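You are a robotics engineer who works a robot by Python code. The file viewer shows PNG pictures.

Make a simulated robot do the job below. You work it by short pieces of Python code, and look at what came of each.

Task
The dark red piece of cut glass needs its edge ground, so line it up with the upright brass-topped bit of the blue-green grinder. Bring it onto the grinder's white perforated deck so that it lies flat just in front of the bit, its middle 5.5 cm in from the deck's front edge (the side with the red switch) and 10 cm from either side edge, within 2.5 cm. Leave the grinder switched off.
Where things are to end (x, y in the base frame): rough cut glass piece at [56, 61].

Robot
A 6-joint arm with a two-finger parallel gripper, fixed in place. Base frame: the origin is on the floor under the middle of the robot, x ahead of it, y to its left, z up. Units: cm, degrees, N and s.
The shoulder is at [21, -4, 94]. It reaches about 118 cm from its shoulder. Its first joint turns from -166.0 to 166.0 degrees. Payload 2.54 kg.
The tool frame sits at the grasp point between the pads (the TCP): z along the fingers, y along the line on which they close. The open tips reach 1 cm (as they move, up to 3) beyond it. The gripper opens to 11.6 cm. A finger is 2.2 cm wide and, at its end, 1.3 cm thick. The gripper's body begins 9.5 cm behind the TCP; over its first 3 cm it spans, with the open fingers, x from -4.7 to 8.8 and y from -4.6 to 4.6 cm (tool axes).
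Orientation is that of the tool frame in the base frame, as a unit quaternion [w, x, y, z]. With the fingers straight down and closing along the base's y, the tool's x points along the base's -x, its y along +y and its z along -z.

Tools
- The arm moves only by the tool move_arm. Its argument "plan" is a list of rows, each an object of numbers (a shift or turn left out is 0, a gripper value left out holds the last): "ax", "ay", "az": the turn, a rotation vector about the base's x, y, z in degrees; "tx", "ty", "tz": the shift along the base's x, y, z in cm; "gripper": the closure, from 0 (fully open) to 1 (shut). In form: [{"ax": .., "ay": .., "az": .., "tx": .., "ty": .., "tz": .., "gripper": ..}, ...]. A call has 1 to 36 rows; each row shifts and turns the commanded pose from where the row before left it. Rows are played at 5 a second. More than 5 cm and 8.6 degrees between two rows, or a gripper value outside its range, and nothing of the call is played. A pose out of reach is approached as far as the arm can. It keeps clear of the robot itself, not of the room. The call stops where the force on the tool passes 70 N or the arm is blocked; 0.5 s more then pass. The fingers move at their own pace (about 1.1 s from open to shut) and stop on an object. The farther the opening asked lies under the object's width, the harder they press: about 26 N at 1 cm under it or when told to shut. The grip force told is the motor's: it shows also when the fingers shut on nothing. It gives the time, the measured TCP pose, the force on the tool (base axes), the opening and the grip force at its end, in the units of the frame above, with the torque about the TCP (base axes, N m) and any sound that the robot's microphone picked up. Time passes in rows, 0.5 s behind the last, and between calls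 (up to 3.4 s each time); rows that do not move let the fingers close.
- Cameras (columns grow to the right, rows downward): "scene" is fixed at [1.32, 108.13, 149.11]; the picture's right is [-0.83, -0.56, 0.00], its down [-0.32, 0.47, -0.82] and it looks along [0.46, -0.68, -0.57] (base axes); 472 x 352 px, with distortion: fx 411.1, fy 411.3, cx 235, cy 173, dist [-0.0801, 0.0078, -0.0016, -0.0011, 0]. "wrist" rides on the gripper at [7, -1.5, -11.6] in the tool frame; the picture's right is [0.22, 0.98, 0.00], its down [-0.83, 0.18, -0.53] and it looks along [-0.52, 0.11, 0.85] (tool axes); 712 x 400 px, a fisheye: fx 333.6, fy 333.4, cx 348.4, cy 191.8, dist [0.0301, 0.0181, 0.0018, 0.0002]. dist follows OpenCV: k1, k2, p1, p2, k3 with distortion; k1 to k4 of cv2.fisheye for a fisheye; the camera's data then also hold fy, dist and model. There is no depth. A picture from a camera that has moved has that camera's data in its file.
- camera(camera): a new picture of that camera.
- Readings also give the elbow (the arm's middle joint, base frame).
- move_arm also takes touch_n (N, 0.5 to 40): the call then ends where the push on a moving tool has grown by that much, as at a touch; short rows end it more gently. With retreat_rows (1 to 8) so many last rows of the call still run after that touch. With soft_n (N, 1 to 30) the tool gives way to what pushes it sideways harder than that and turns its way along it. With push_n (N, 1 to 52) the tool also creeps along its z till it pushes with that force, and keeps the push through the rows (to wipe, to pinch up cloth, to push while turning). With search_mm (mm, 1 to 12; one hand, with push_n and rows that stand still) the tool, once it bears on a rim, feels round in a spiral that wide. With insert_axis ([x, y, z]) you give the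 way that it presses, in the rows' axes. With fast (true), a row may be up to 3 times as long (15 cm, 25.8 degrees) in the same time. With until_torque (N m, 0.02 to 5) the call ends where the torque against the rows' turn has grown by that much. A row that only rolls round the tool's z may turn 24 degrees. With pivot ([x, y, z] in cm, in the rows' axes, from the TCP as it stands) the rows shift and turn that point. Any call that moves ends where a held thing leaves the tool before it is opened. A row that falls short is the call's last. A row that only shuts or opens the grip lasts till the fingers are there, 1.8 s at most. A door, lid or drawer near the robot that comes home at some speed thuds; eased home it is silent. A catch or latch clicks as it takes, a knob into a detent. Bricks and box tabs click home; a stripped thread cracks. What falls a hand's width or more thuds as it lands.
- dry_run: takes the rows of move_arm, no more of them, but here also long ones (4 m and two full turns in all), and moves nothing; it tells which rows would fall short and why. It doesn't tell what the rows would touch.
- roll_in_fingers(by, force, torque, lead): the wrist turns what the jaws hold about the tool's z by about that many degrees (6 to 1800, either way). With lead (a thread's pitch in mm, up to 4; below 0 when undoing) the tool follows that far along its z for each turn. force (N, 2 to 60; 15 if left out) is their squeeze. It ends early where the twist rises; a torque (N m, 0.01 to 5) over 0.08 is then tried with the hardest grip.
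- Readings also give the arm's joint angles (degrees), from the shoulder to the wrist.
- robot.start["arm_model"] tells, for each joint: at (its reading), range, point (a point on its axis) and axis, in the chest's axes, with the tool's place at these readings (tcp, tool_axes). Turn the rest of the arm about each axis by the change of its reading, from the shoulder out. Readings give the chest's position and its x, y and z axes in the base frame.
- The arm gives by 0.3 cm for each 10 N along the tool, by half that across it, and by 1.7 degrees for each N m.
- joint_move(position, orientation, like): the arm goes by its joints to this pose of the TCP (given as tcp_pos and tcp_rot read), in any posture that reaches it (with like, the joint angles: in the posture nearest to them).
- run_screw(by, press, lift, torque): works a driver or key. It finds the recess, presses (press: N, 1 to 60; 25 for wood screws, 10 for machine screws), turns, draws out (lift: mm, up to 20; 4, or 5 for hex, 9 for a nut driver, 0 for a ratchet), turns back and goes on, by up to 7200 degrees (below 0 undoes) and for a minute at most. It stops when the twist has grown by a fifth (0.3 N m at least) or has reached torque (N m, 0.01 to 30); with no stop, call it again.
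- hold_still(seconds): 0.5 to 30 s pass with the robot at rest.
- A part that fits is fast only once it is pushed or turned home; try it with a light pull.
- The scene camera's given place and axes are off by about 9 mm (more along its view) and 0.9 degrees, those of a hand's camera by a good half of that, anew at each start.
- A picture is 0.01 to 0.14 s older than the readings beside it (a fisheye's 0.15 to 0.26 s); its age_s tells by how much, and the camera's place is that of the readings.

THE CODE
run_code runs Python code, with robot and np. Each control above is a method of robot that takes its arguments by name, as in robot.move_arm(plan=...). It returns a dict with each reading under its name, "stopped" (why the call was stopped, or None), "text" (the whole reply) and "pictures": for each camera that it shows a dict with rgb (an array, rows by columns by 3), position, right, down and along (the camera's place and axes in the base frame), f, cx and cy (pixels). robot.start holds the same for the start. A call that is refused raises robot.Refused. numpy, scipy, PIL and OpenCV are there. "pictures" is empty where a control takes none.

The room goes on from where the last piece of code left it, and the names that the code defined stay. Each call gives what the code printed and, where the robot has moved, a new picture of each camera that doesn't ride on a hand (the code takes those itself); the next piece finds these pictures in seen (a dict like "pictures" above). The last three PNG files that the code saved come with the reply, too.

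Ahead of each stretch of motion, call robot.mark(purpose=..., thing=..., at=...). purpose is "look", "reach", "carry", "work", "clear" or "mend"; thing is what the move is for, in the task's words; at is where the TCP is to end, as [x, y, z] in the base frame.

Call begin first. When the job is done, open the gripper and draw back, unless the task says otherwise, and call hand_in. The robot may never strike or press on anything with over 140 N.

Request:
begin()

```text
The code runs in /workdir/runs/start0.
time_s: 0.0
tcp_pos: [32.35, 19.14, 117.91]
tcp_rot: [-0.001, 0.001, 1.0, 0.001]
contact_force: [-0.1, 0.8, 0.0]
moment: [0.0, 0.02, 0.02]
gripper_width: 11.63
gripper_force: 0.0
joint angles: [-63.6, -30.3, 0.0, 75.2, 0.1, 89.9, 63.6]
elbow: [10.97, -24.09, 132.32]
chest position: [21.05, -0.1, 93.95]
chest axes: [[1.0, 0.0, -0.0004], [0.0, 1.0, 0.0002], [0.0004, -0.0002, 1.0]]
at 0 s; pictures: scene
```

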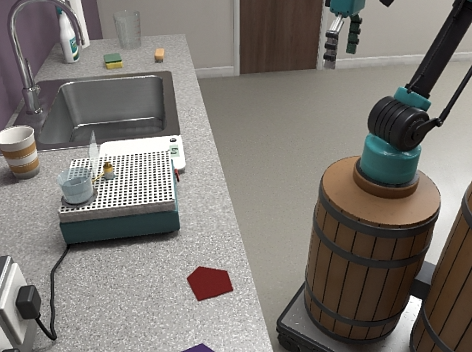

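```python
from PIL import Image
import cv2
print({k:v for k,v in robot.start.items() if k not in('pictures',)})
s=robot.camera(camera='scene'); w=robot.camera(camera='wrist')
S=s['pictures']['scene']; W0=w['pictures']['wrist']
for p in (S,W0): print({k:v for k,v in p.items() if k!='rgb'})
Image.fromarray(S['rgb']).resize((472*3,352*3),Image.LANCZOS).save('s.png')
Image.fromarray(W0['rgb']).resize((712*2,800),Image.LANCZOS).save('w.png')
```

```text
{'stopped': None, 'text': 'time_s: 0.0\ntcp_pos: [32.35, 19.14, 117.91]\ntcp_rot: [-0.001, 0.001, 1.0, 0.001]\ncontact_force: [-0.1, 0.8, 0.0]\nmoment: [0.0, 0.02, 0.02]\ngripper_width: 11.63\ngripper_force: 0.0\njoint angles: [-63.6, -30.3, 0.0, 75.2, 0.1, 89.9, 63.6]\nelbow: [10.97, -24.09, 132.32]\nchest position: [21.05, -0.1, 93.95]\nchest axes: [[1.0, 0.0, -0.0004], [0.0, 1.0, 0.0002], [0.0004, -0.0002, 1.0]]', 'time_s': 0.0, 'tcp_pos': [32.35, 19.14, 117.91], 'tcp_rot': [-0.001, 0.001, 1.0, 0.001], 'contact_force': [-0.1, 0.8, 0.0], 'moment': [0.0, 0.02, 0.02], 'gripper_width': 11.63, 'gripper_force': 0.0, 'joint angles': [-63.6, -30.3, 0.0, 75.2, 0.1, 89.9, 63.6], 'elbow': [10.97, -24.09, 132.32], 'chest position': [21.05, -0.1, 93.95], 'chest axes': [[1.0, 0.0, -0.0004], [0.0, 1.0, 0.0002], [0.0004, -0.0002, 1.0]], 'arm_model': {'at': [-63.6, -30.29, 0.0, 75.24, 0.11, 89.88, 63.57], 'range': [[-164.0, 164.0], [-52.0, 84.0], [0.0, 0.0], [28.0, 167.0], [-164.0, 164.0], [-115.0, 115.0], [-172.0, 172.0]], 'point': [[-0.03, -3.98, -15.92], [-0.04, -3.98, 0.08], [-3.04, -10.01, 11.61], [-10.04, -24.09, 38.52], [6.93, 10.11, 48.58], [11.38, 19.07, 48.58], [11.37, 19.08, 42.08]], 'axis': [[0.0004, -0.0002, -1.0], [0.0, 0.0, 0.0], [0.0, 0.0, 0.0], [0.0, 0.0, 0.0], [0.4447, 0.8957, 0.0], [-0.8957, 0.4447, 0.0014], [-0.0003, 0.0024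, -1.0]], 'slides': [False, False, False, False, False, False, False], 'tcp': [11.37, 19.13, 24.08], 'tool_axes': [[-1.0, -0.0005, 0.0003], [-0.0004, 1.0, 0.0024], [-0.0003, 0.0024, -1.0]]}}
{'position': array([  1.32, 108.13, 149.11]), 'right': array([-0.8262, -0.5633,  0.    ]), 'down': array([-0.3231,  0.474 , -0.8191]), 'along': array([ 0.4614, -0.6768, -0.5736]), 'f': 411.1, 'cx': 235.0, 'cy': 173.0, 'fy': 411.3, 'dist': array([-0.0801,  0.0078, -0.0016, -0.0011,  0.    ]), 'model': 'radial', 'age_s': 0.08}
{'position': array([ 25.4 ,  17.49, 129.38]), 'right': array([-0.2158,  0.9764,  0.0035]), 'down': array([0.8259, 0.1806, 0.534 ]), 'along': array([ 0.5208,  0.1182, -0.8455]), 'f': 333.6, 'cx': 348.4, 'cy': 191.8, 'fy': 333.4, 'dist': array([0.0301, 0.0181, 0.0018, 0.0002]), 'model': 'fisheye', 'age_s': 0.195}
at 0 s; pictures: s.png, w.png
```

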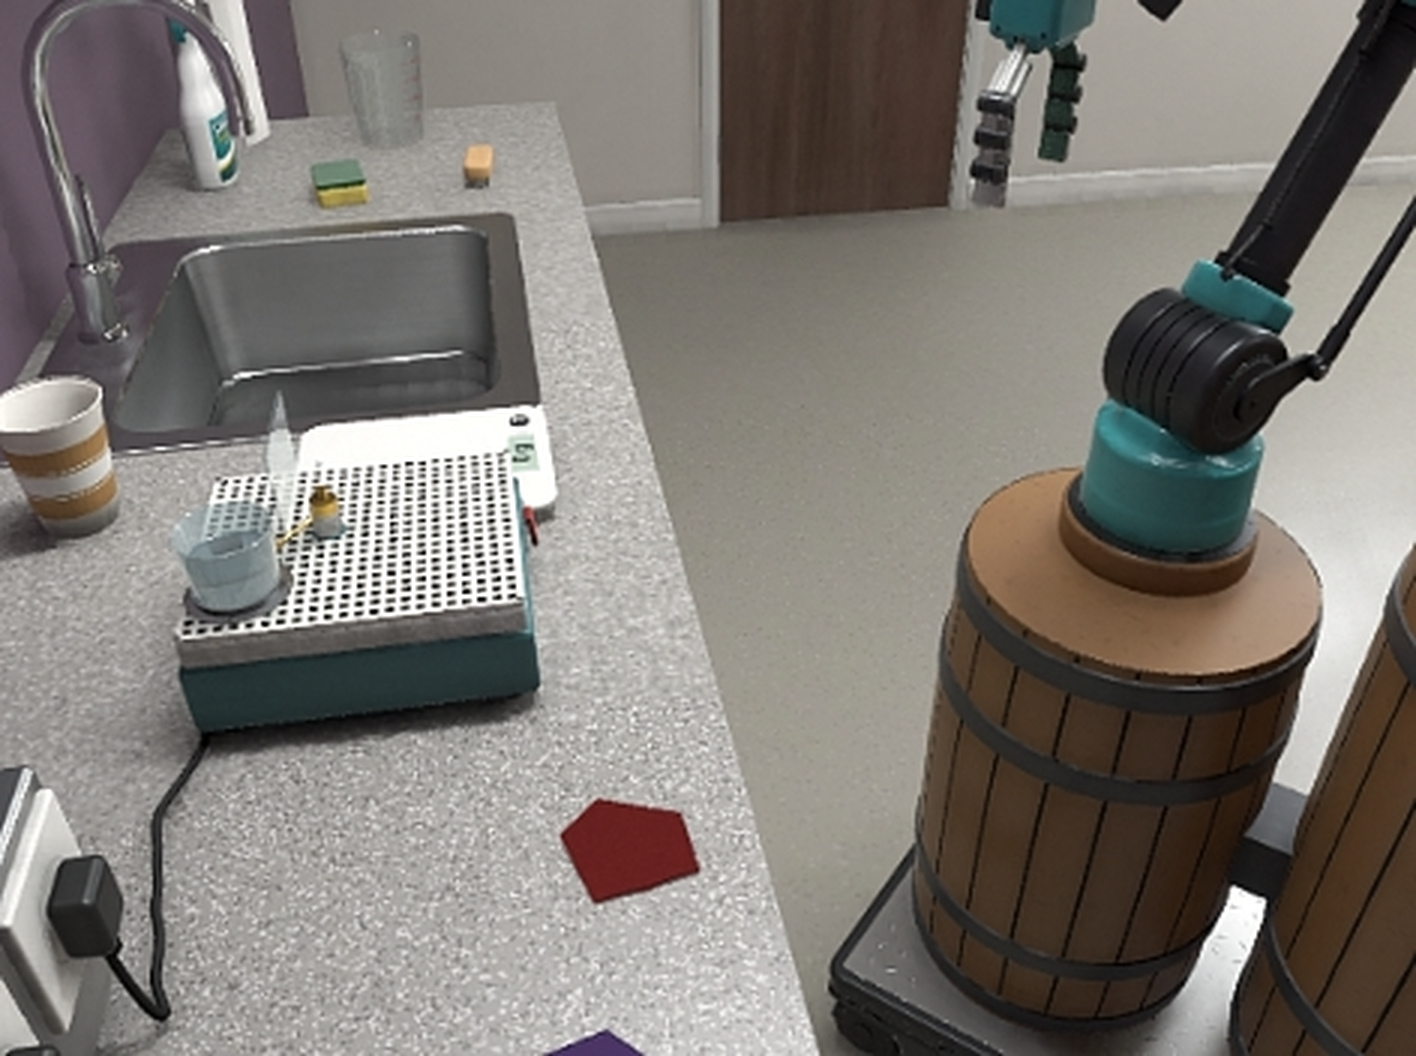

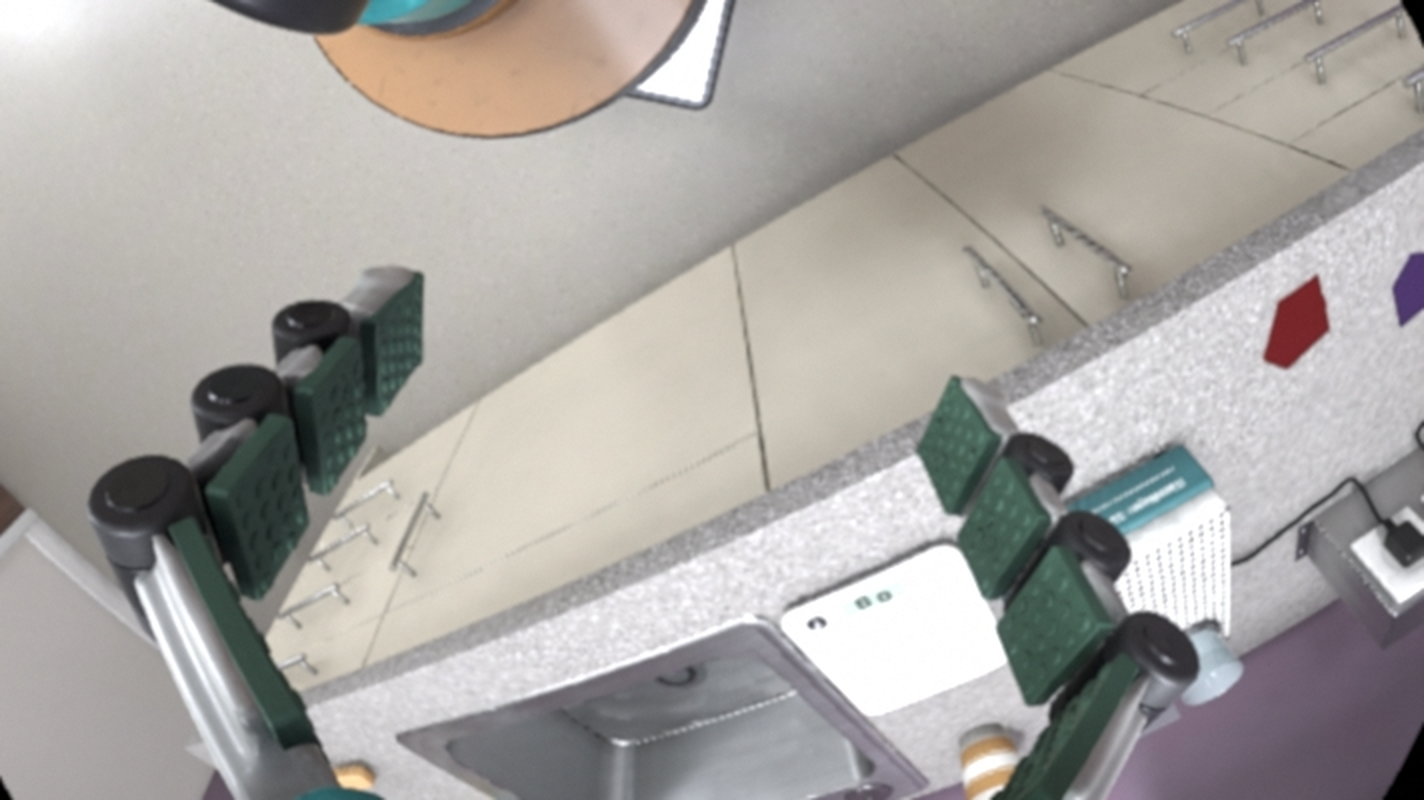

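```python
def ray(P,u,v):
    K=np.array([[P['f'],0,P['cx']],[0,P['fy'],P['cy']],[0,0,1.]])
    pt=np.array([[[u,v]]],float)
    if P['model']=='fisheye': n=cv2.fisheye.undistortPoints(pt,K,np.array(P['dist'],float))[0,0]
    else: n=cv2.undistortPoints(pt,K,np.array(P['dist'],float))[0,0]
    d=n[0]*np.array(P['right'])+n[1]*np.array(P['down'])+np.array(P['along'])
    return np.array(P['position'],float),d/np.linalg.norm(d)
def onz(P,u,v,z):
    o,d=ray(P,u,v); return o+d*(z-o[2])/d[2]
def tri(*obs):
    A=np.zeros((3,3));b=np.zeros(3);rs=[ray(*o) for o in obs]
    for o,d in rs:
        M=np.eye(3)-np.outer(d,d);A+=M;b+=M@o
    x=np.linalg.solve(A,b)
    return x,[round(float(np.linalg.norm(np.cross(x-o,d))),2) for o,d in rs]
def proj(P,X):
    X=np.atleast_2d(np.array(X,float))-np.array(P['position'])
    C=np.stack([X@np.array(P['right']),X@np.array(P['down']),X@np.array(P['along'])],1)
    K=np.array([[P['f'],0,P['cx']],[0,P['fy'],P['cy']],[0,0,1.]])
    if P['model']=='fisheye': r=cv2.fisheye.projectPoints(C[None],np.zeros(3),np.zeros(3),K,np.array(P['dist'],float))[0]
    else: r=cv2.projectPoints(C,np.zeros(3),np.zeros(3),K,np.array(P['dist'],float))[0]
    return r.reshape(-1,2)
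def crop(P,u0,v0,u1,v1,k,name):
    im=Image.fromarray(P['rgb'][v0:v1,u0:u1]).resize(((u1-u0)*k,(v1-v0)*k),Image.BICUBIC); im.save(name)
def redpoly(P,eps=1.5,k=4):
    a=cv2.resize(P['rgb'],None,fx=k,fy=k,interpolation=cv2.INTER_CUBIC).astype(int)
    m=((a[...,0]-a[...,1]>35)&(a[...,0]-a[...,2]>35)&(a[...,1]<110)&(abs(a[...,1]-a[...,2])<18)).astype(np.uint8)
    cs,_=cv2.findContours(m,cv2.RETR_EXTERNAL,cv2.CHAIN_APPROX_NONE)
    c=max(cs,key=cv2.contourArea)
    p=cv2.approxPolyDP(c,eps*k,True)[:,0,:]
    return (p+.5)/k-.5,(c[:,0,:]+.5)/k-.5
np.set_printoptions(precision=2,suppress=True)
ps,_=redpoly(S);pw,_=redpoly(W0);print(ps,pw)
crop(S,40,110,210,260,7,'a.png');crop(W0,500,100,712,380,4,'b.png')
```

```text
[[186.62 278.12]
 [198.12 299.88]
 [232.12 289.38]
 [227.12 272.38]
 [224.12 269.88]
 [198.62 266.12]] [[658.12 138.38]
 [638.62 151.38]
 [632.62 179.88]
 [643.88 182.88]
 [663.12 164.88]
 [662.38 151.38]]
at 0 s; pictures: a.png, b.png
```

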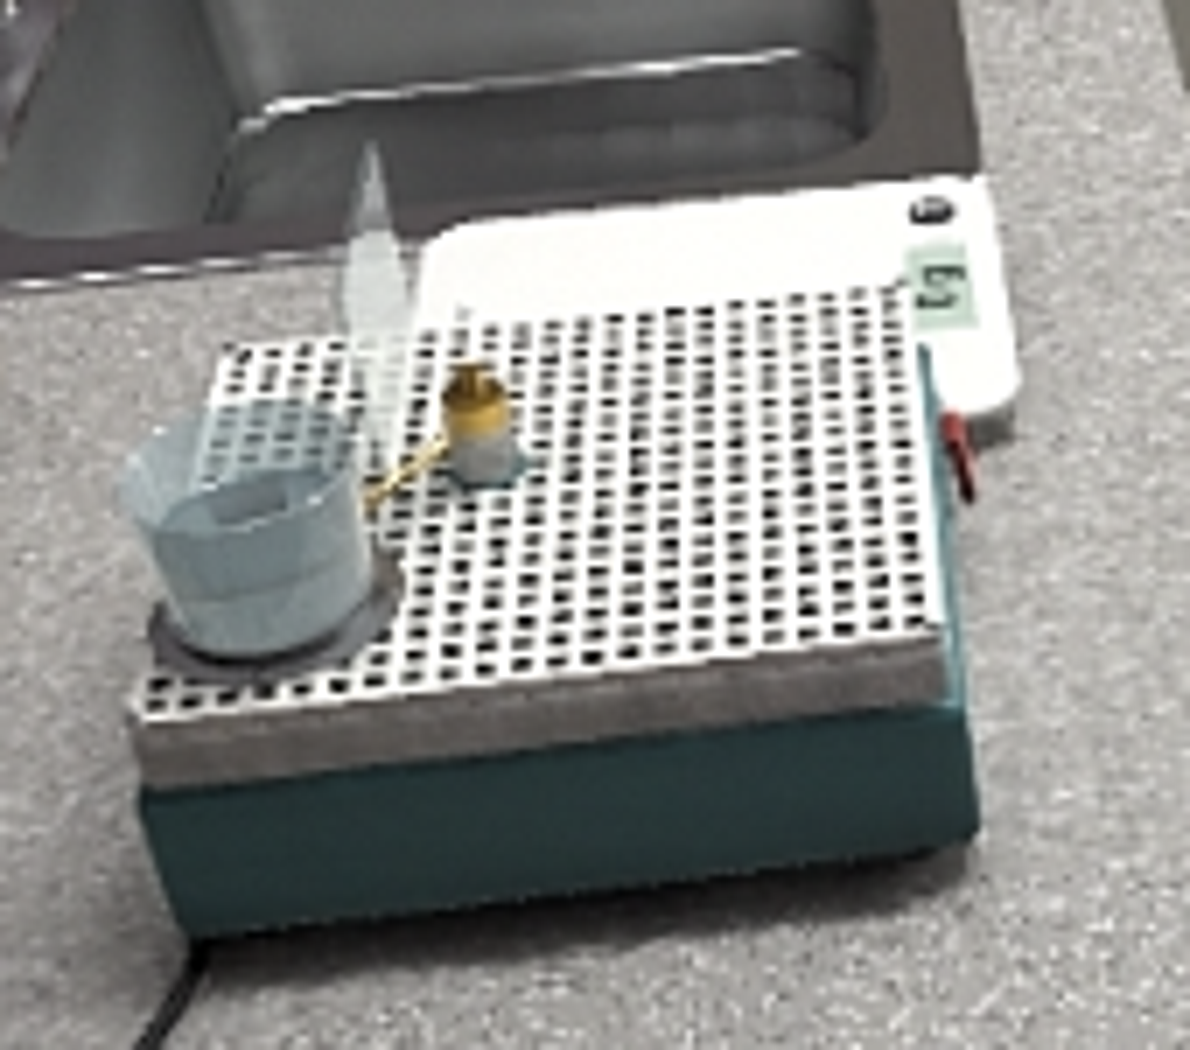

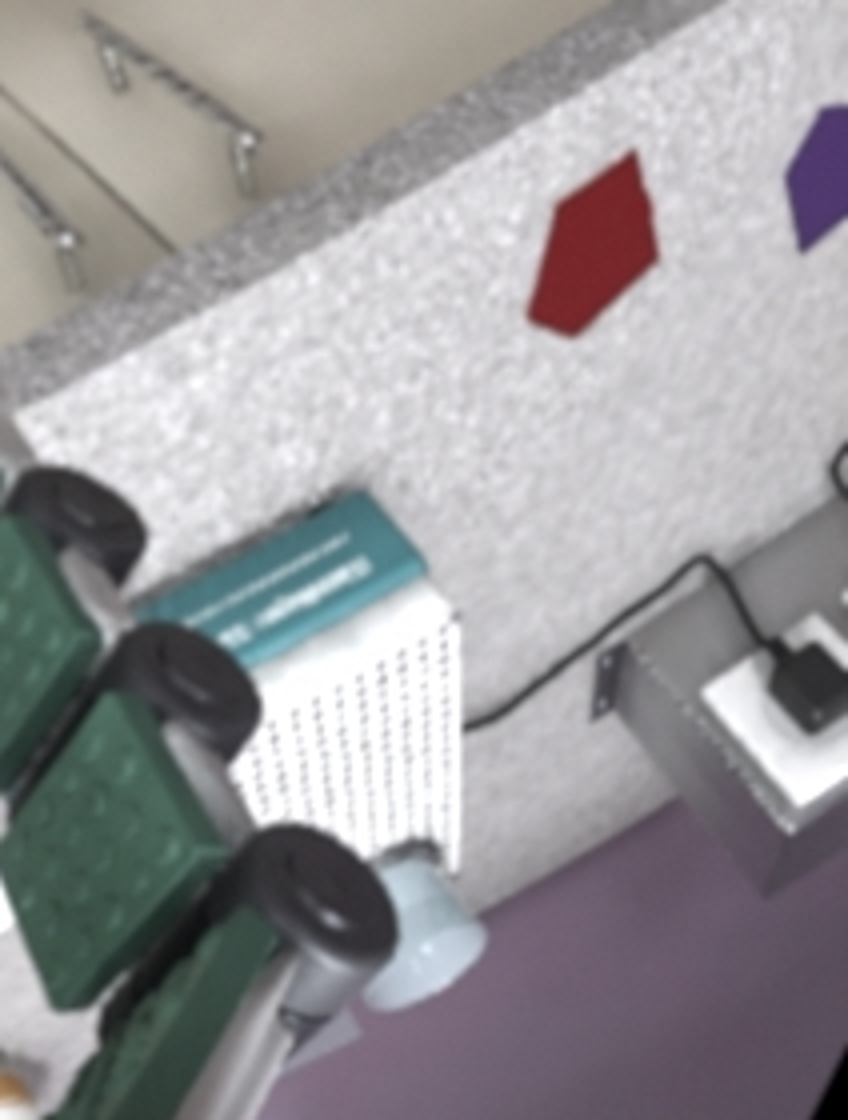

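```python
cs_={'A':(186.4,278.1),'B':(198.3,300.2),'C':(232.6,289.6),'D':(226.7,270.5),'E':(198.8,265.8)}
cw={'C':(658.3,137.5),'D':(638.6,151.4),'E':(631.8,179.6),'A':(643.2,184),'B':(664.2,164.9)}
for k in cs_: print(k,*tri((S,*cs_[k]),(W0,*cw[k])))
def sc(u,v): return (40+(u+.5)/7-.5,110+(v+.5)/7-.5)
def wc(u,v): return (500+(u+.5)/4-.5,100+(v+.5)/4-.5)
print('deck front near',*tri((S,*sc(940,632)),(W0,*wc(458,615))))
print('deck back near',*tri((S,*sc(133,722)),(W0,*wc(458,872))))
print('base front near top',*tri((S,*sc(962,705)),(W0,*wc(428,568))))
print('base front near bot',*tri((S,*sc(978,832)),(W0,*wc(362,490))))
for z in (96,98,100):
    print(z,[onz(S,*sc(*p),z) for p in [(940,632),(133,722),(225,345),(905,280)]])
```

```text
A [36.34 72.27 91.42] [0.01, 0.01]
B [31.67 74.86 91.41] [0.09, 0.09]
C [28.04 69.6  91.28] [0.05, 0.05]
D [31.46 66.59 91.29] [0.02, 0.02]
E [36.32 68.67 91.41] [0.03, 0.03]
deck front near [45.71 63.94 99.83] [0.09, 0.09]
deck back near [60.85 79.15 99.96] [0.14, 0.14]
base front near top [45.33 63.82 97.36] [0.14, 0.14]
base front near bot [45.33 63.66 92.37] [0.06, 0.06]
96 [array([49.02, 60.56, 96.  ]), array([65.41, 76.88, 96.  ]), array([79.67, 62.66, 96.  ]), array([63.11, 46.34, 96.  ])]
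98 [array([47.22, 62.35, 98.  ]), array([63.  , 78.06, 98.  ]), array([76.72, 64.37, 98.  ]), array([60.78, 48.66, 98.  ])]
100 [array([ 45.43,  64.14, 100.  ]), array([ 60.58,  79.24, 100.  ]), array([ 73.77,  66.09, 100.  ]), array([ 58.45,  50.99, 100.  ])]
at 0 s; pictures: none, as the robot has not moved
```

```python
from scipy.spatial.transform import Rotation as Rot
def R_of(q): return Rot.from_quat([q[1],q[2],q[3],q[0]])
R0=Rot.from_matrix(np.diag([-1.,1,-1]))
def Ryaw(a): return Rot.from_euler('z',a,degrees=True)*R0
def ease(t): return t*t*(3-2*t)
def rows_from(P,Rs,G=None):
    rows=[]
    for i in range(1,len(P)):
        d=np.array(P[i])-np.array(P[i-1]); a=(Rs[i]*Rs[i-1].inv()).as_rotvec(degrees=True)
        r=dict(tx=float(d[0]),ty=float(d[1]),tz=float(d[2]),ax=float(a[0]),ay=float(a[1]),az=float(a[2]))
        if G is not None: r['gripper']=float(G[i])
        rows.append(r)
    return rows
def line(p0,R_a,p1,R_b,n,g0=None,g1=None):
    s=ease(np.linspace(0,1,n+1)); rv=(R_b*R_a.inv()).as_rotvec()
    P=[np.array(p0)+(np.array(p1)-np.array(p0))*x for x in s]
    Rs=[Rot.from_rotvec(rv*x)*R_a for x in s]
    G=None if g1 is None else [g0+(g1-g0)*x for x in s]
    return P,Rs,G
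p0=np.array(robot.start['tcp_pos']);Ra=R_of(robot.start['tcp_rot'])
p1=np.array([31.9,70.8,101.])
P,Rs,G=line(p0,Ra,p1,Ryaw(-35.5),18,0,0.25)
t=np.linspace(0,1,19)
for i in range(19): P[i][2]=p0[2]+(p1[2]-p0[2])*ease(t[i]**1.6)
rows=rows_from(P,Rs,G)
print(robot.dry_run(plan=rows)['text'])
robot.mark(purpose='reach',thing='dark red piece of cut glass',at=list(p1))
r=robot.move_arm(plan=rows);print(r['text'])
W1=robot.camera(camera='wrist')['pictures']['wrist']
S1=robot.camera(camera='scene')['pictures']['scene']
Image.fromarray(W1['rgb']).resize((712*2,800),Image.LANCZOS).save('w.png')
crop(S1,130,130,300,330,5,'s.png')
```

```text
every row is in reach
time_s: 5.0
tcp_pos: [32.05, 70.69, 101.13]
tcp_rot: [-0.001, 0.304, 0.953, 0.0]
contact_force: [-0.7, 0.2, 0.5]
moment: [-0.01, 0.0, -0.01]
gripper_width: 8.63
gripper_force: 0.0
joint angles: [-81.6, 35.9, 0.0, 96.1, 0.1, 90.0, 117.0]
elbow: [24.55, 21.73, 130.08]
joints allow a turn about the tool's z of: [50.0, -290.0]
chest position: [21.13, 0.18, 94.06]
chest axes: [[1.0, 0.0, -0.0005], [0.0, 1.0, -0.0019], [0.0005, 0.0019, 1.0]]
at 5 s; pictures: scene, w.png, s.png
```

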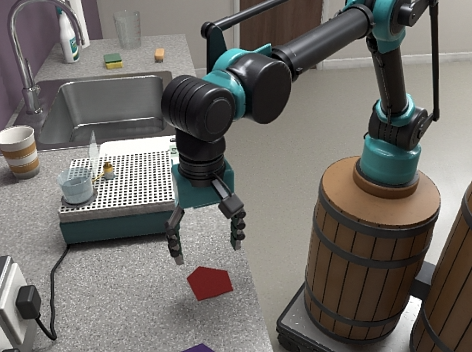

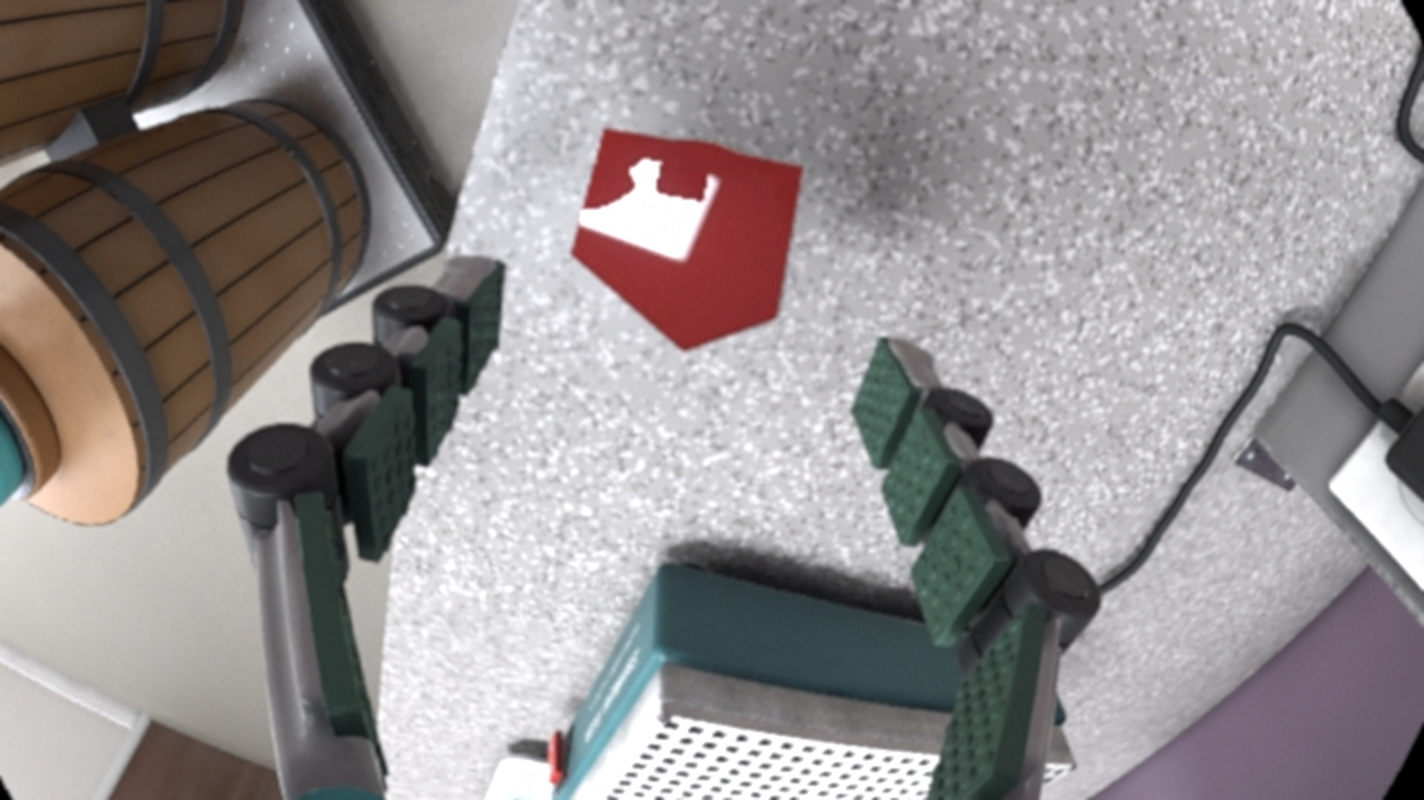

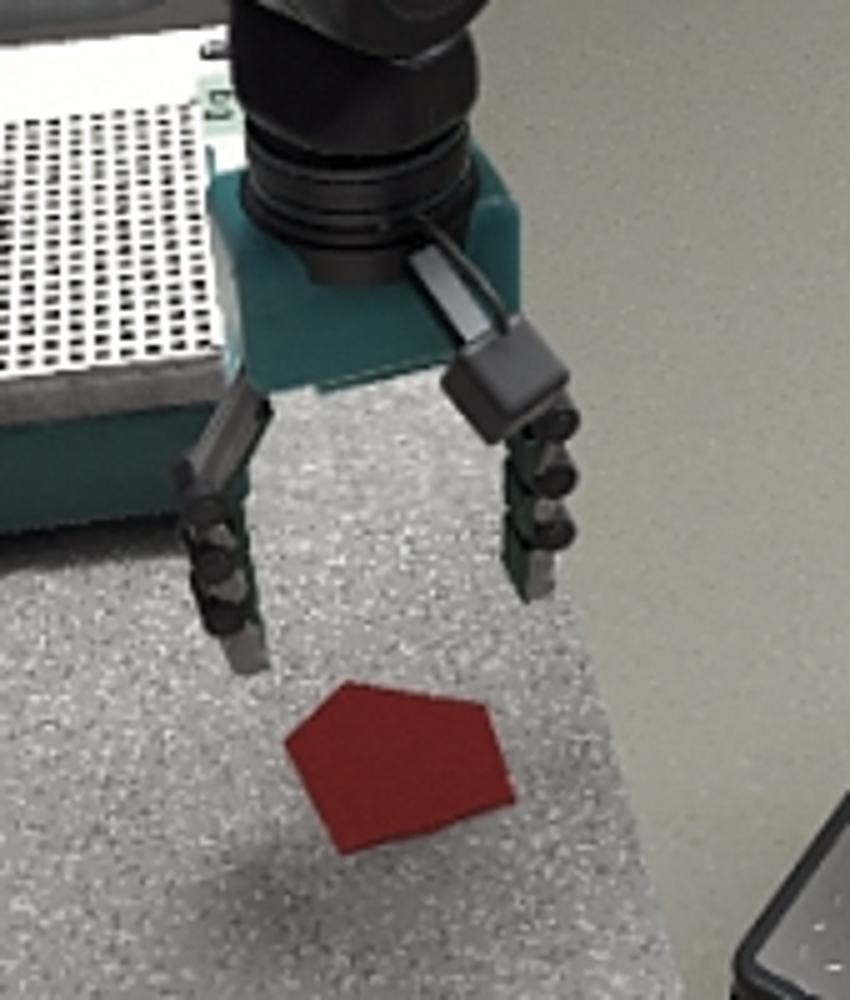

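```python
crop(W1,200,50,480,250,5,'a.png'); crop(W0,150,120,520,270,4,'b.png')
c1={'C':(604,129),'B':(802,168),'A':(777,317),'E':(686,350),'D':(572,252)}
c1={k:((u+.5)/2-.5,(v+.5)/2-.5) for k,(u,v) in c1.items()}
Rt=R_of(r['tcp_rot']);pt=np.array(r['tcp_pos'])
for k in c1:
    x,e=tri((S,*cs_[k]),(W0,*cw[k]),(W1,*c1[k])); x2,e2=tri((W0,*cw[k]),(W1,*c1[k]))
    q=onz(W1,*c1[k],91.35)
    print(k,x,e,x2,e2,q,Rt.inv().apply(q-pt))
```

```text
C [27.94 69.55 91.3 ] [0.15, 0.06, 0.2] [27.87 69.5  91.31] [0.13, 0.13] [27.74 69.5  91.35] [ 2.81 -3.46  9.79]
B [31.57 74.86 91.4 ] [0.01, 0.19, 0.19] [31.57 74.85 91.4 ] [0.19, 0.19] [31.39 74.84 91.35] [2.92 3.   9.78]
A [36.29 72.25 91.4 ] [0.08, 0.05, 0.13] [36.25 72.23 91.39] [0.09, 0.09] [36.17 72.22 91.35] [-2.5   3.64  9.77]
E [36.27 68.68 91.38] [0.09, 0.03, 0.12] [36.23 68.69 91.34] [0.07, 0.07] [36.15 68.69 91.35] [-4.52  0.75  9.77]
D [31.35 66.6  91.27] [0.13, 0.11, 0.23] [31.29 66.6  91.23] [0.17, 0.17] [31.09 66.64 91.35] [-1.58 -3.86  9.78]
at 5 s; pictures: a.png, b.png
```

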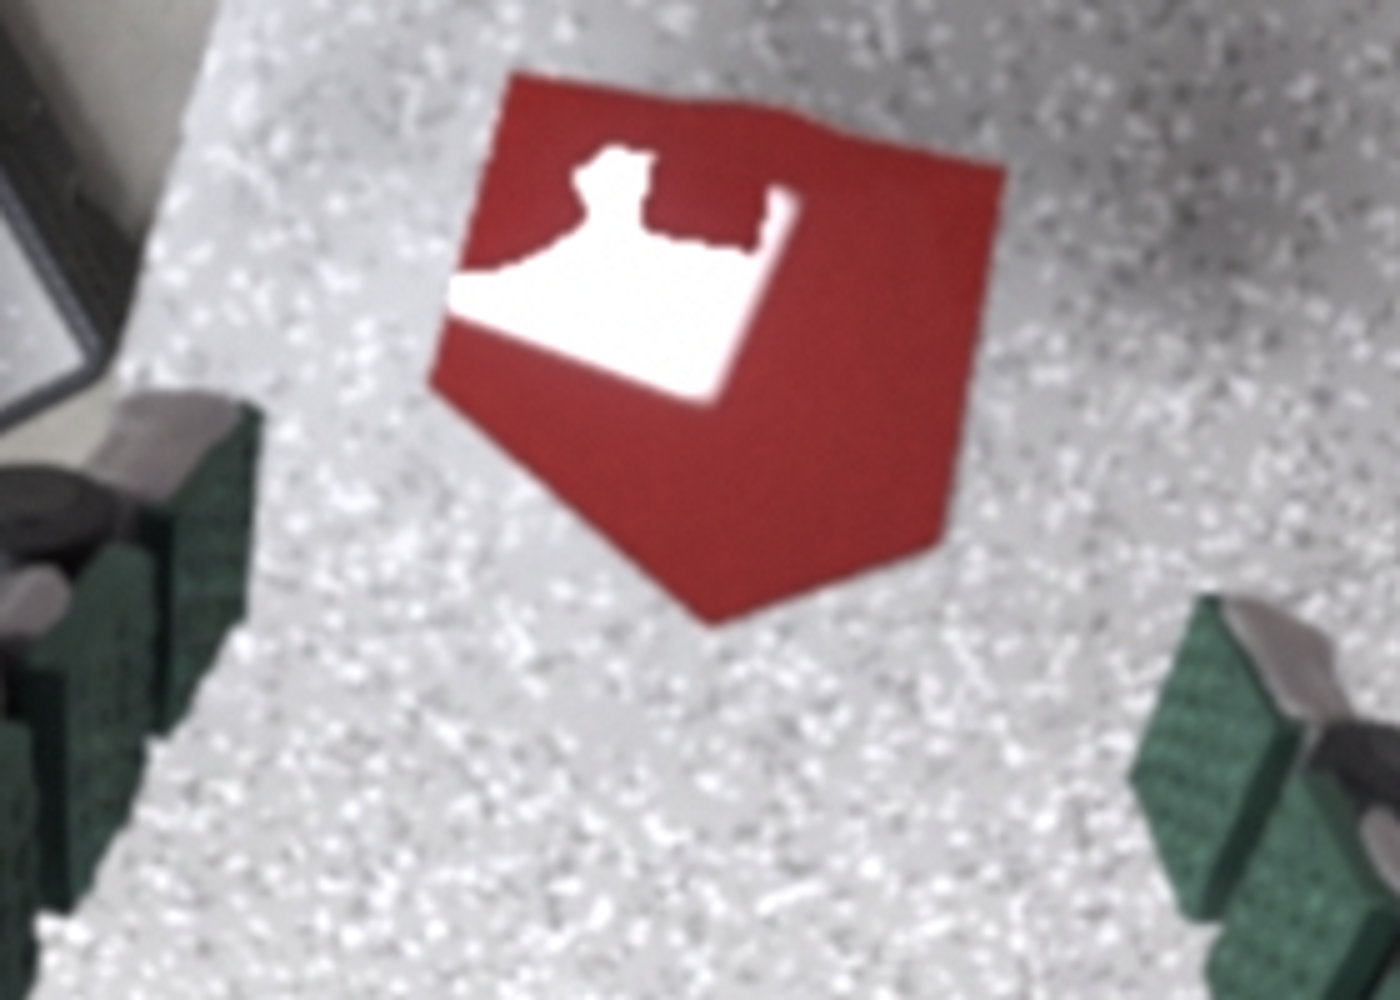

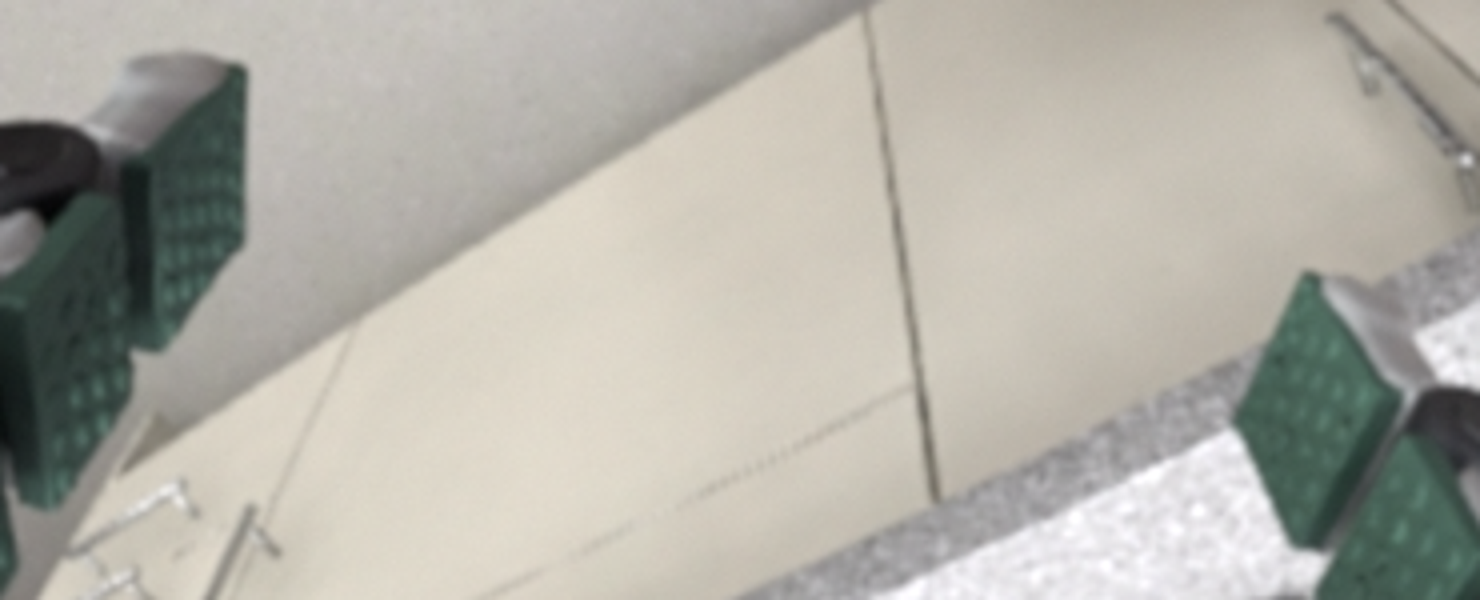

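```python
def toolray(P,rd,u,v):
    o,d=ray(P,u,v);R=R_of(rd['tcp_rot']).inv();return R.apply(o-np.array(rd['tcp_pos'])),R.apply(d)
def f1(u,v): return (200+(u+.5)/5-.5,50+(v+.5)/5-.5)
def f0(u,v): return (150+(u+.5)/4-.5,120+(v+.5)/4-.5)
for P,rd,f,pts in ((W0,robot.start,f0,[(247,66),(246,243),(1306,270),(1234,420)]),(W1,r,f1,[(264,408),(248,618),(1202,594),(1128,778)])):
    wd=rd['gripper_width']
    for (u,v),(sx,sy) in zip(pts,[(1,-1),(-1,-1),(1,1),(-1,1)]):
        o,d=toolray(P,rd,*f(u,v))
        print(wd,o+d*(sy*wd/2-o[1])/d[1],o+d*(sx*1.1-o[0])/d[0])
def s1(u,v): return (130+(u+.5)/5-.5,130+(v+.5)/5-.5)
for a,b in (((268,668),(1202,594)),((526,602),(264,408))):
    x,e=tri((S1,*s1(*a)),(W1,*f1(*b)));print(x,e,Rt.inv().apply(x-pt))
poly=np.array([onz(W1,*c1[k],91.35)[:2] for k in 'ABCDE'],np.float32);m=cv2.moments(poly);cen=np.array([m['m10'],m['m01']])/m['m00'];print(cen,Rt.inv().apply(np.r_[cen,91.35]-pt))
print('bit',onz(S,*sc(484,468),99.9))
```

```text
11.63 [ 1.21 -5.81  0.04] [ 1.1  -5.89  0.26]
11.63 [-0.87 -5.81  0.09] [-1.1  -5.94  0.43]
11.63 [0.74 5.82 1.1 ] [1.1  5.38 0.37]
11.63 [-1.49  5.82  1.09] [-1.1   5.47  0.52]
8.63 [ 1.29 -4.32  1.61] [ 1.1  -4.41  2.03]
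8.63 [-0.85 -4.32  1.66] [-1.1  -4.4   2.06]
8.63 [1.14 4.32 1.95] [1.1  4.35 2.04]
8.63 [-0.99  4.32  1.96] [-1.1   4.39  2.13]
[33.96 74.9  98.98] [0.2, 0.2] [0.87 4.54 2.15]
[28.58 67.99 99.51] [0.11, 0.11] [ 1.26 -4.2   1.62]
[32.29 70.51] [-0.32 -0.    9.78]
bit [61.85 65.87 99.9 ]
at 5 s; pictures: none, as the robot has not moved
```

```python
goal=pt+Rt.apply([0.35,-0.17,0]);goal[2]=94.2
P,Rs,G=line(pt,Rt,goal,Rt,6,0.25,0.30)
robot.mark(purpose='reach',thing='dark red piece of cut glass',at=[float(goal[0]),float(goal[1]),93.3])
r2=robot.move_arm(plan=rows_from(P,Rs,G));print(goal,r2['text'])
W2=robot.camera(camera='wrist')['pictures']['wrist']
S2=robot.camera(camera='scene')['pictures']['scene']
crop(W2,200,50,480,250,5,'a.png');crop(S2,150,220,270,330,8,'s.png')
```

```text
[31.67 70.75 94.2 ] time_s: 6.7
tcp_pos: [31.61, 70.86, 94.24]
tcp_rot: [-0.001, 0.304, 0.953, -0.001]
contact_force: [-0.4, -0.5, -0.3]
moment: [0.01, -0.02, -0.03]
gripper_width: 8.3
gripper_force: 0.0
joint angles: [-81.9, 37.7, 0.0, 105.1, 0.1, 90.0, 117.4]
elbow: [24.5, 23.21, 129.25]
joints allow a turn about the tool's z of: [50.0, -290.0]
chest position: [21.13, 0.18, 94.06]
chest axes: [[1.0, 0.0, -0.0005], [0.0, 1.0, -0.0019], [0.0005, 0.0019, 1.0]]
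at 7 s; pictures: scene, a.png, s.png
```

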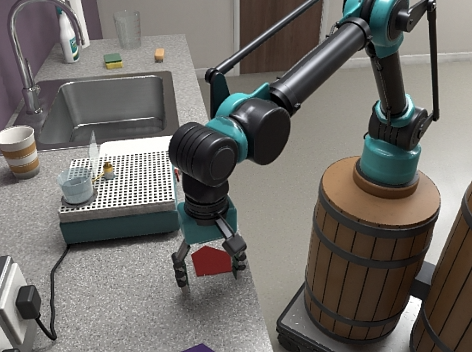

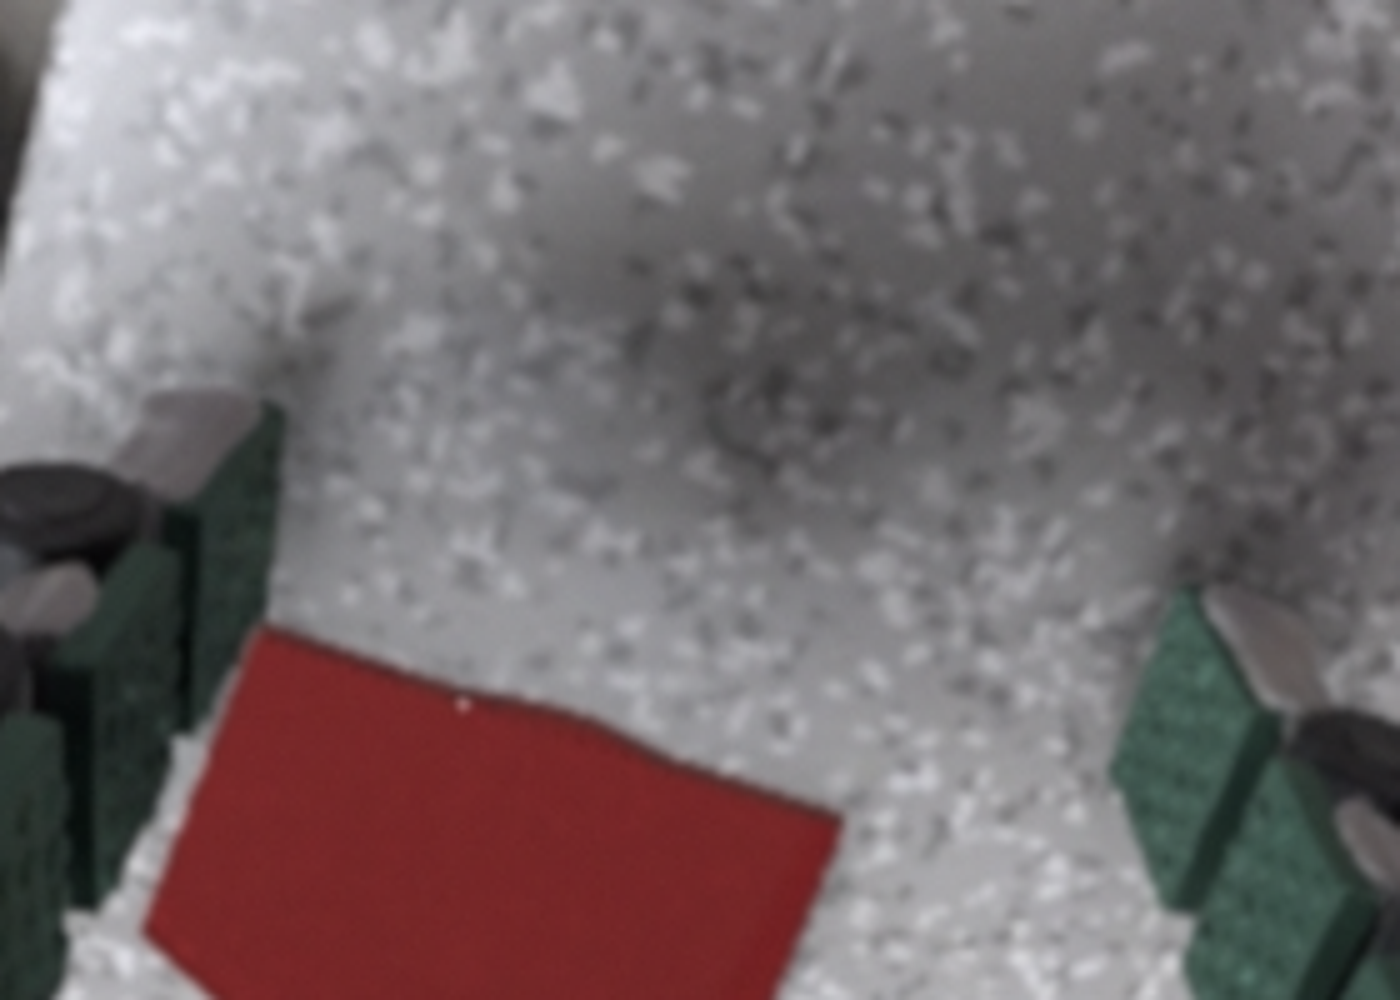

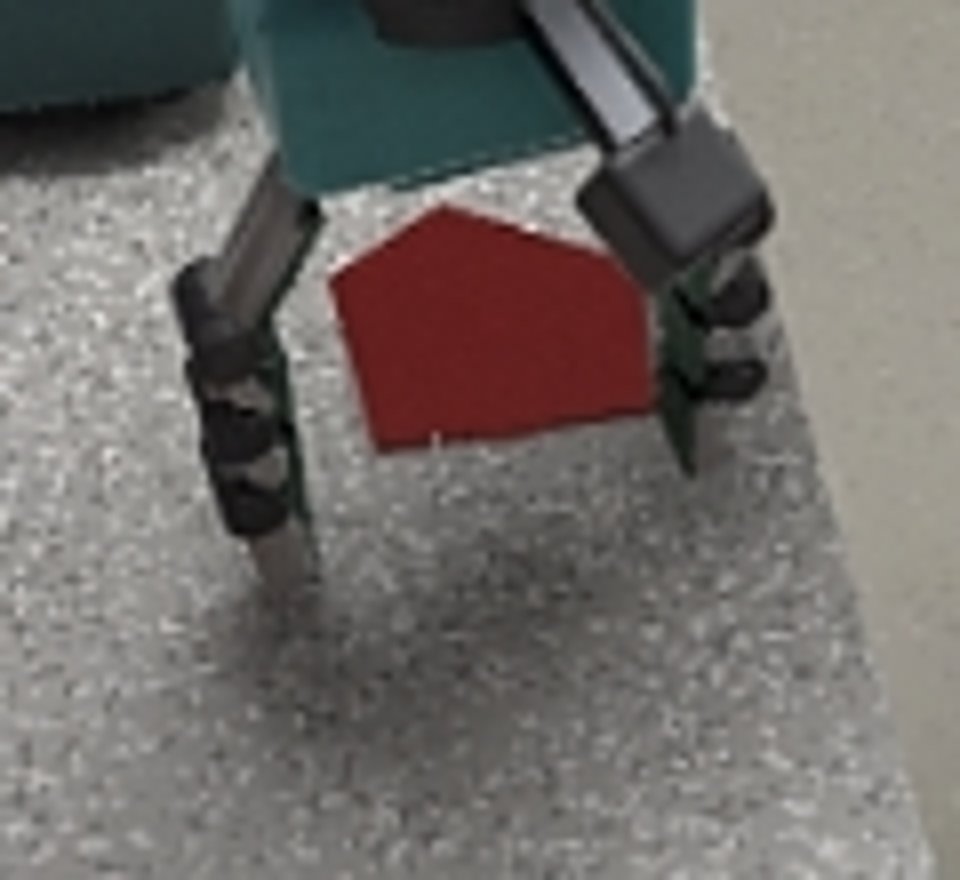

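```python
w=robot.camera(camera='wrist');W3=w['pictures']['wrist'];print(w['text'])
S3=robot.camera(camera='scene')['pictures']['scene']
for P in (S2,S3,W2,W3):
    p,_=redpoly(P,2.5);print(p.tolist());print(np.array([onz(P,*q,91.35) for q in p]))
Image.fromarray(W3['rgb']).resize((712*2,800),Image.LANCZOS).save('w.png')
Image.fromarray(S3['rgb']).resize((472*3,352*3),Image.LANCZOS).save('s.png')
```

```text
taken
[[191.125, 254.375], [196.875, 274.875], [230.875, 269.375], [229.875, 256.875], [224.875, 251.125], [204.375, 245.375]]
[[39.41 67.17 91.35]
 [35.32 70.55 91.35]
 [30.97 65.98 91.35]
 [32.92 63.51 91.35]
 [34.58 62.82 91.35]
 [38.8  63.82 91.35]]
[[191.125, 254.375], [197.125, 275.125], [230.875, 269.375], [229.875, 256.875], [224.875, 251.125], [204.375, 245.375]]
[[39.41 67.17 91.35]
 [35.25 70.57 91.35]
 [30.97 65.98 91.35]
 [32.92 63.51 91.35]
 [34.58 62.82 91.35]
 [38.8  63.82 91.35]]
[[251.375, 176.125], [229.375, 237.875], [287.125, 288.625], [340.375, 281.625], [366.875, 213.625], [314.875, 193.125]]
[[30.55 65.92 91.35]
 [33.58 62.38 91.35]
 [38.7  63.48 91.35]
 [39.35 67.02 91.35]
 [35.   70.49 91.35]
 [32.75 68.49 91.35]]
[[250.625, 176.375], [229.125, 237.625], [287.375, 288.625], [340.375, 281.875], [367.125, 213.625], [314.875, 192.875]]
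[[30.55 65.87 91.35]
 [33.56 62.38 91.35]
 [38.71 63.5  91.35]
 [39.37 67.01 91.35]
 [35.   70.5  91.35]
 [32.73 68.5  91.35]]
at 7 s; pictures: w.png, s.png
```

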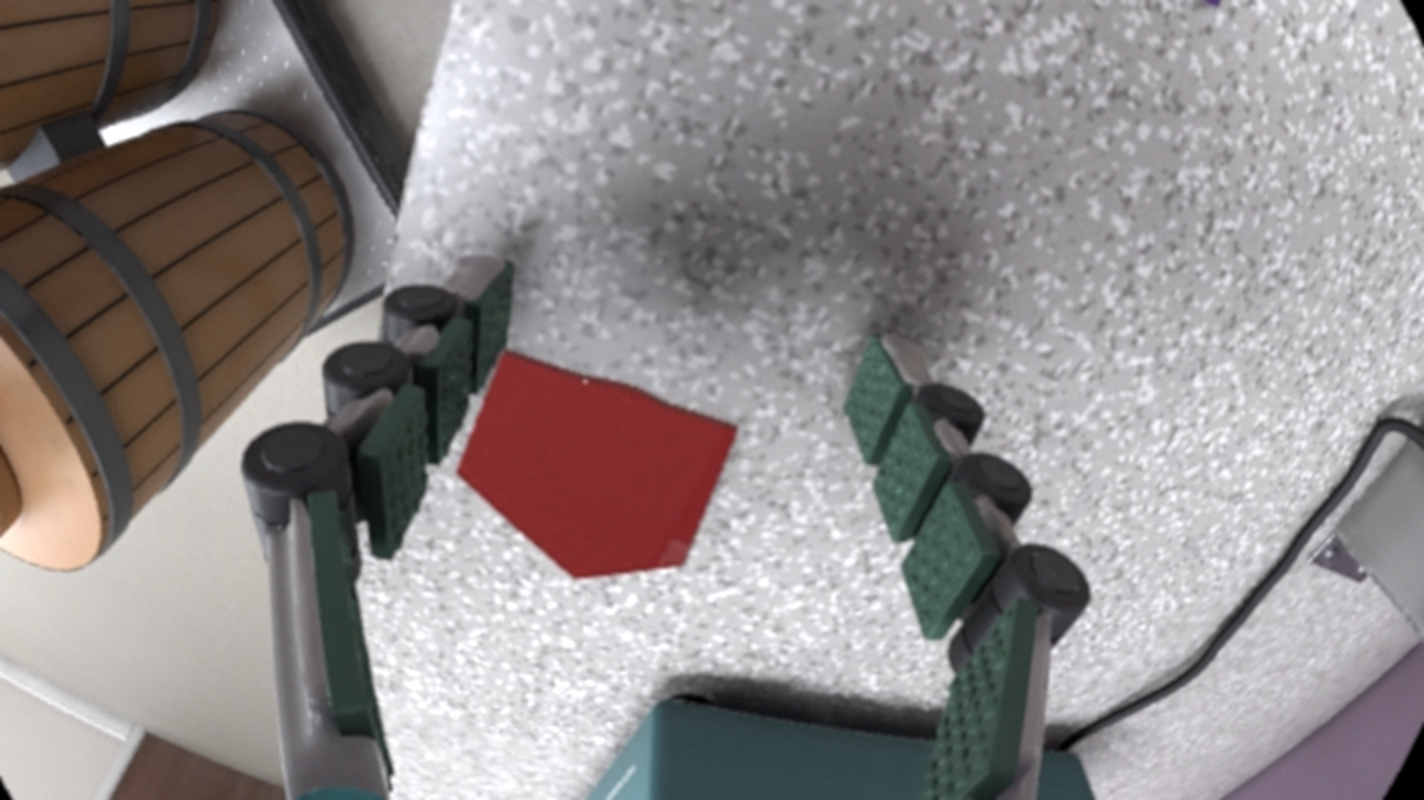

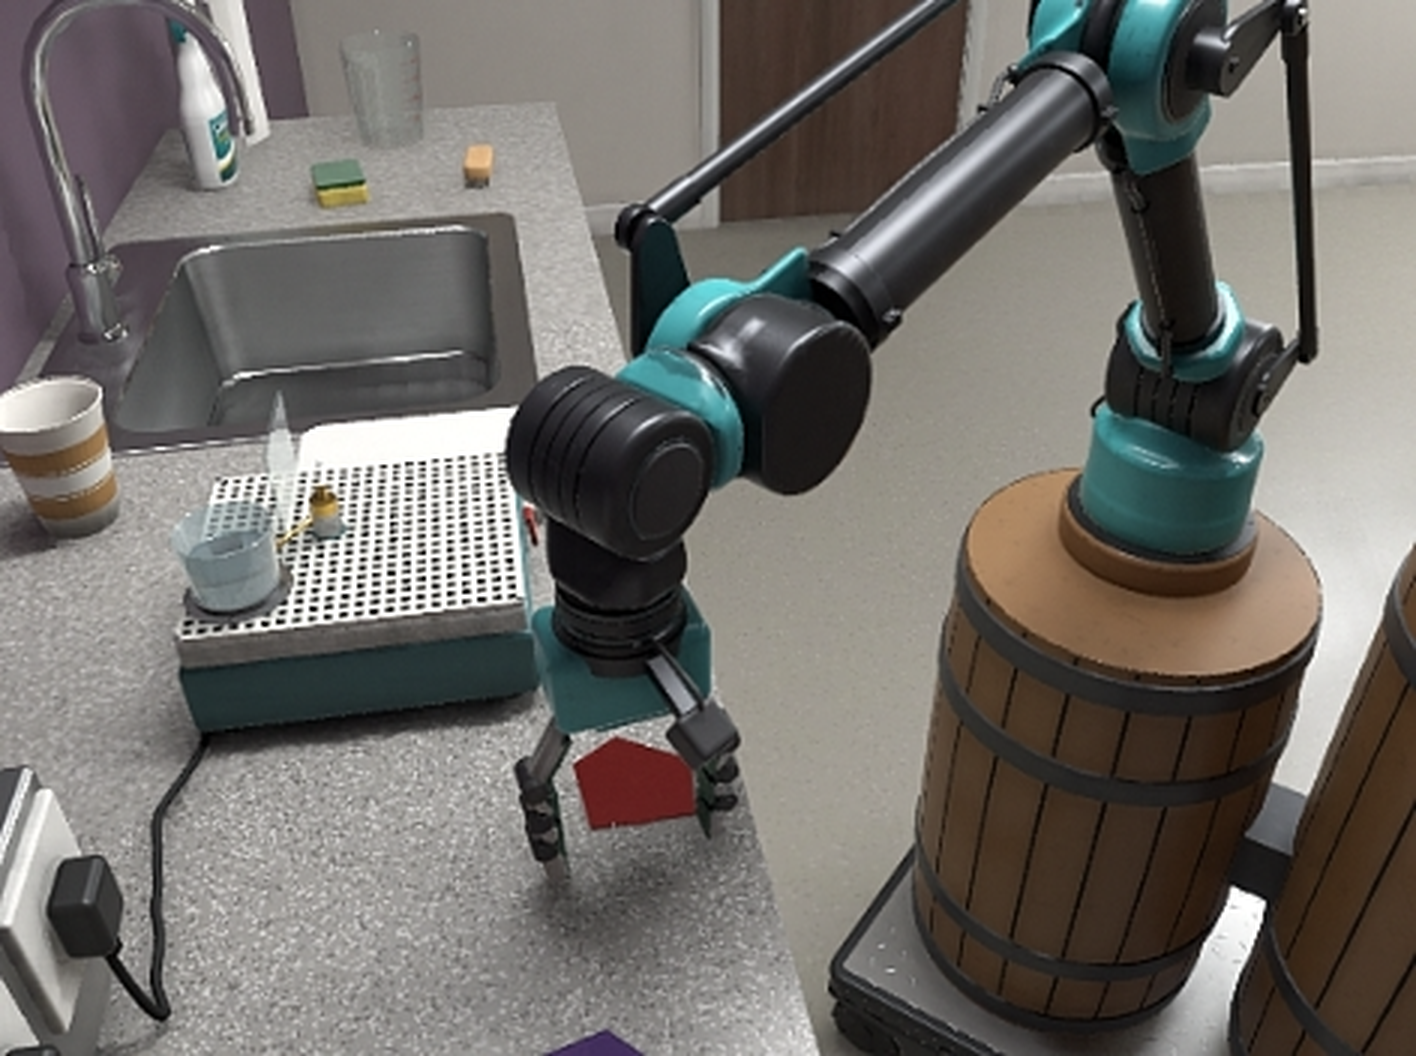

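```python
c3={'C':(251,175.8),'D':(228.6,236.3),'E':(287.4,288.8),'A':(340.8,282),'B':(367.8,213.6)}
q3={k:onz(W3,*c3[k],91.35) for k in c3}
p2=np.array(r2['tcp_pos']);R2=R_of(r2['tcp_rot'])
Rg=Ryaw(-44)
poly=np.array([q3[k][:2] for k in 'ABCDE'],np.float32);m=cv2.moments(poly);cen=np.array([m['m10'],m['m01']])/m['m00']
goal=np.r_[cen,94.2]+Rg.apply([0.6,-0.15,0])
for k in q3: print(k,Rg.inv().apply(q3[k]-goal))
P,Rs,G=line(p2,R2,goal,Rg,6)
for i in range(7): P[i][2]+=0.5*np.sin(np.pi*i/6)
robot.mark(purpose='reach',thing='dark red piece of cut glass',at=[float(goal[0]),float(goal[1]),93.3])
r3=robot.move_arm(plan=rows_from(P,Rs));print(goal,r3['text'])
W4=robot.camera(camera='wrist')['pictures']['wrist']
S4=robot.camera(camera='scene')['pictures']['scene']
crop(W4,200,50,480,280,5,'a.png');crop(S4,150,200,270,310,8,'s.png')
p,_=redpoly(W4,2.5);print(p.tolist());print(R_of(r3['tcp_rot']).inv().apply(np.array([onz(W4,*q,91.35) for q in p])-r3['tcp_pos']))
```

```text
C [ 2.68 -3.22  2.85]
D [-1.87 -3.7   2.85]
E [-4.9   0.74  2.85]
A [-2.92  3.74  2.85]
B [2.66 3.22 2.85]
[34.69 66.37 94.2 ] time_s: 8.4
tcp_pos: [34.61, 66.33, 93.92]
tcp_rot: [0.003, 0.377, 0.926, -0.001]
contact_force: [-0.1, 0.0, -0.2]
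moment: [-0.02, 0.01, 0.03]
gripper_width: 8.3
gripper_force: 0.1
joint angles: [-79.2, 32.8, 0.0, 108.6, -0.3, 90.1, 123.2]
elbow: [25.53, 20.0, 131.54]
joints allow a turn about the tool's z of: [50.0, -290.0]
chest position: [21.13, 0.17, 94.06]
chest axes: [[1.0, 0.0, -0.0006], [0.0, 1.0, -0.0017], [0.0006, 0.0017, 1.0]]
[[289.375, 93.625], [268.125, 178.625], [340.625, 237.125], [402.125, 219.875], [427.875, 123.875], [365.125, 104.375]]
[[ 2.77 -3.22  2.55]
 [-1.76 -3.68  2.58]
 [-4.66  0.65  2.6 ]
 [-2.77  3.64  2.59]
 [ 2.76  3.17  2.55]
 [ 2.98  0.14  2.55]]
at 8 s; pictures: scene, a.png, s.png
```

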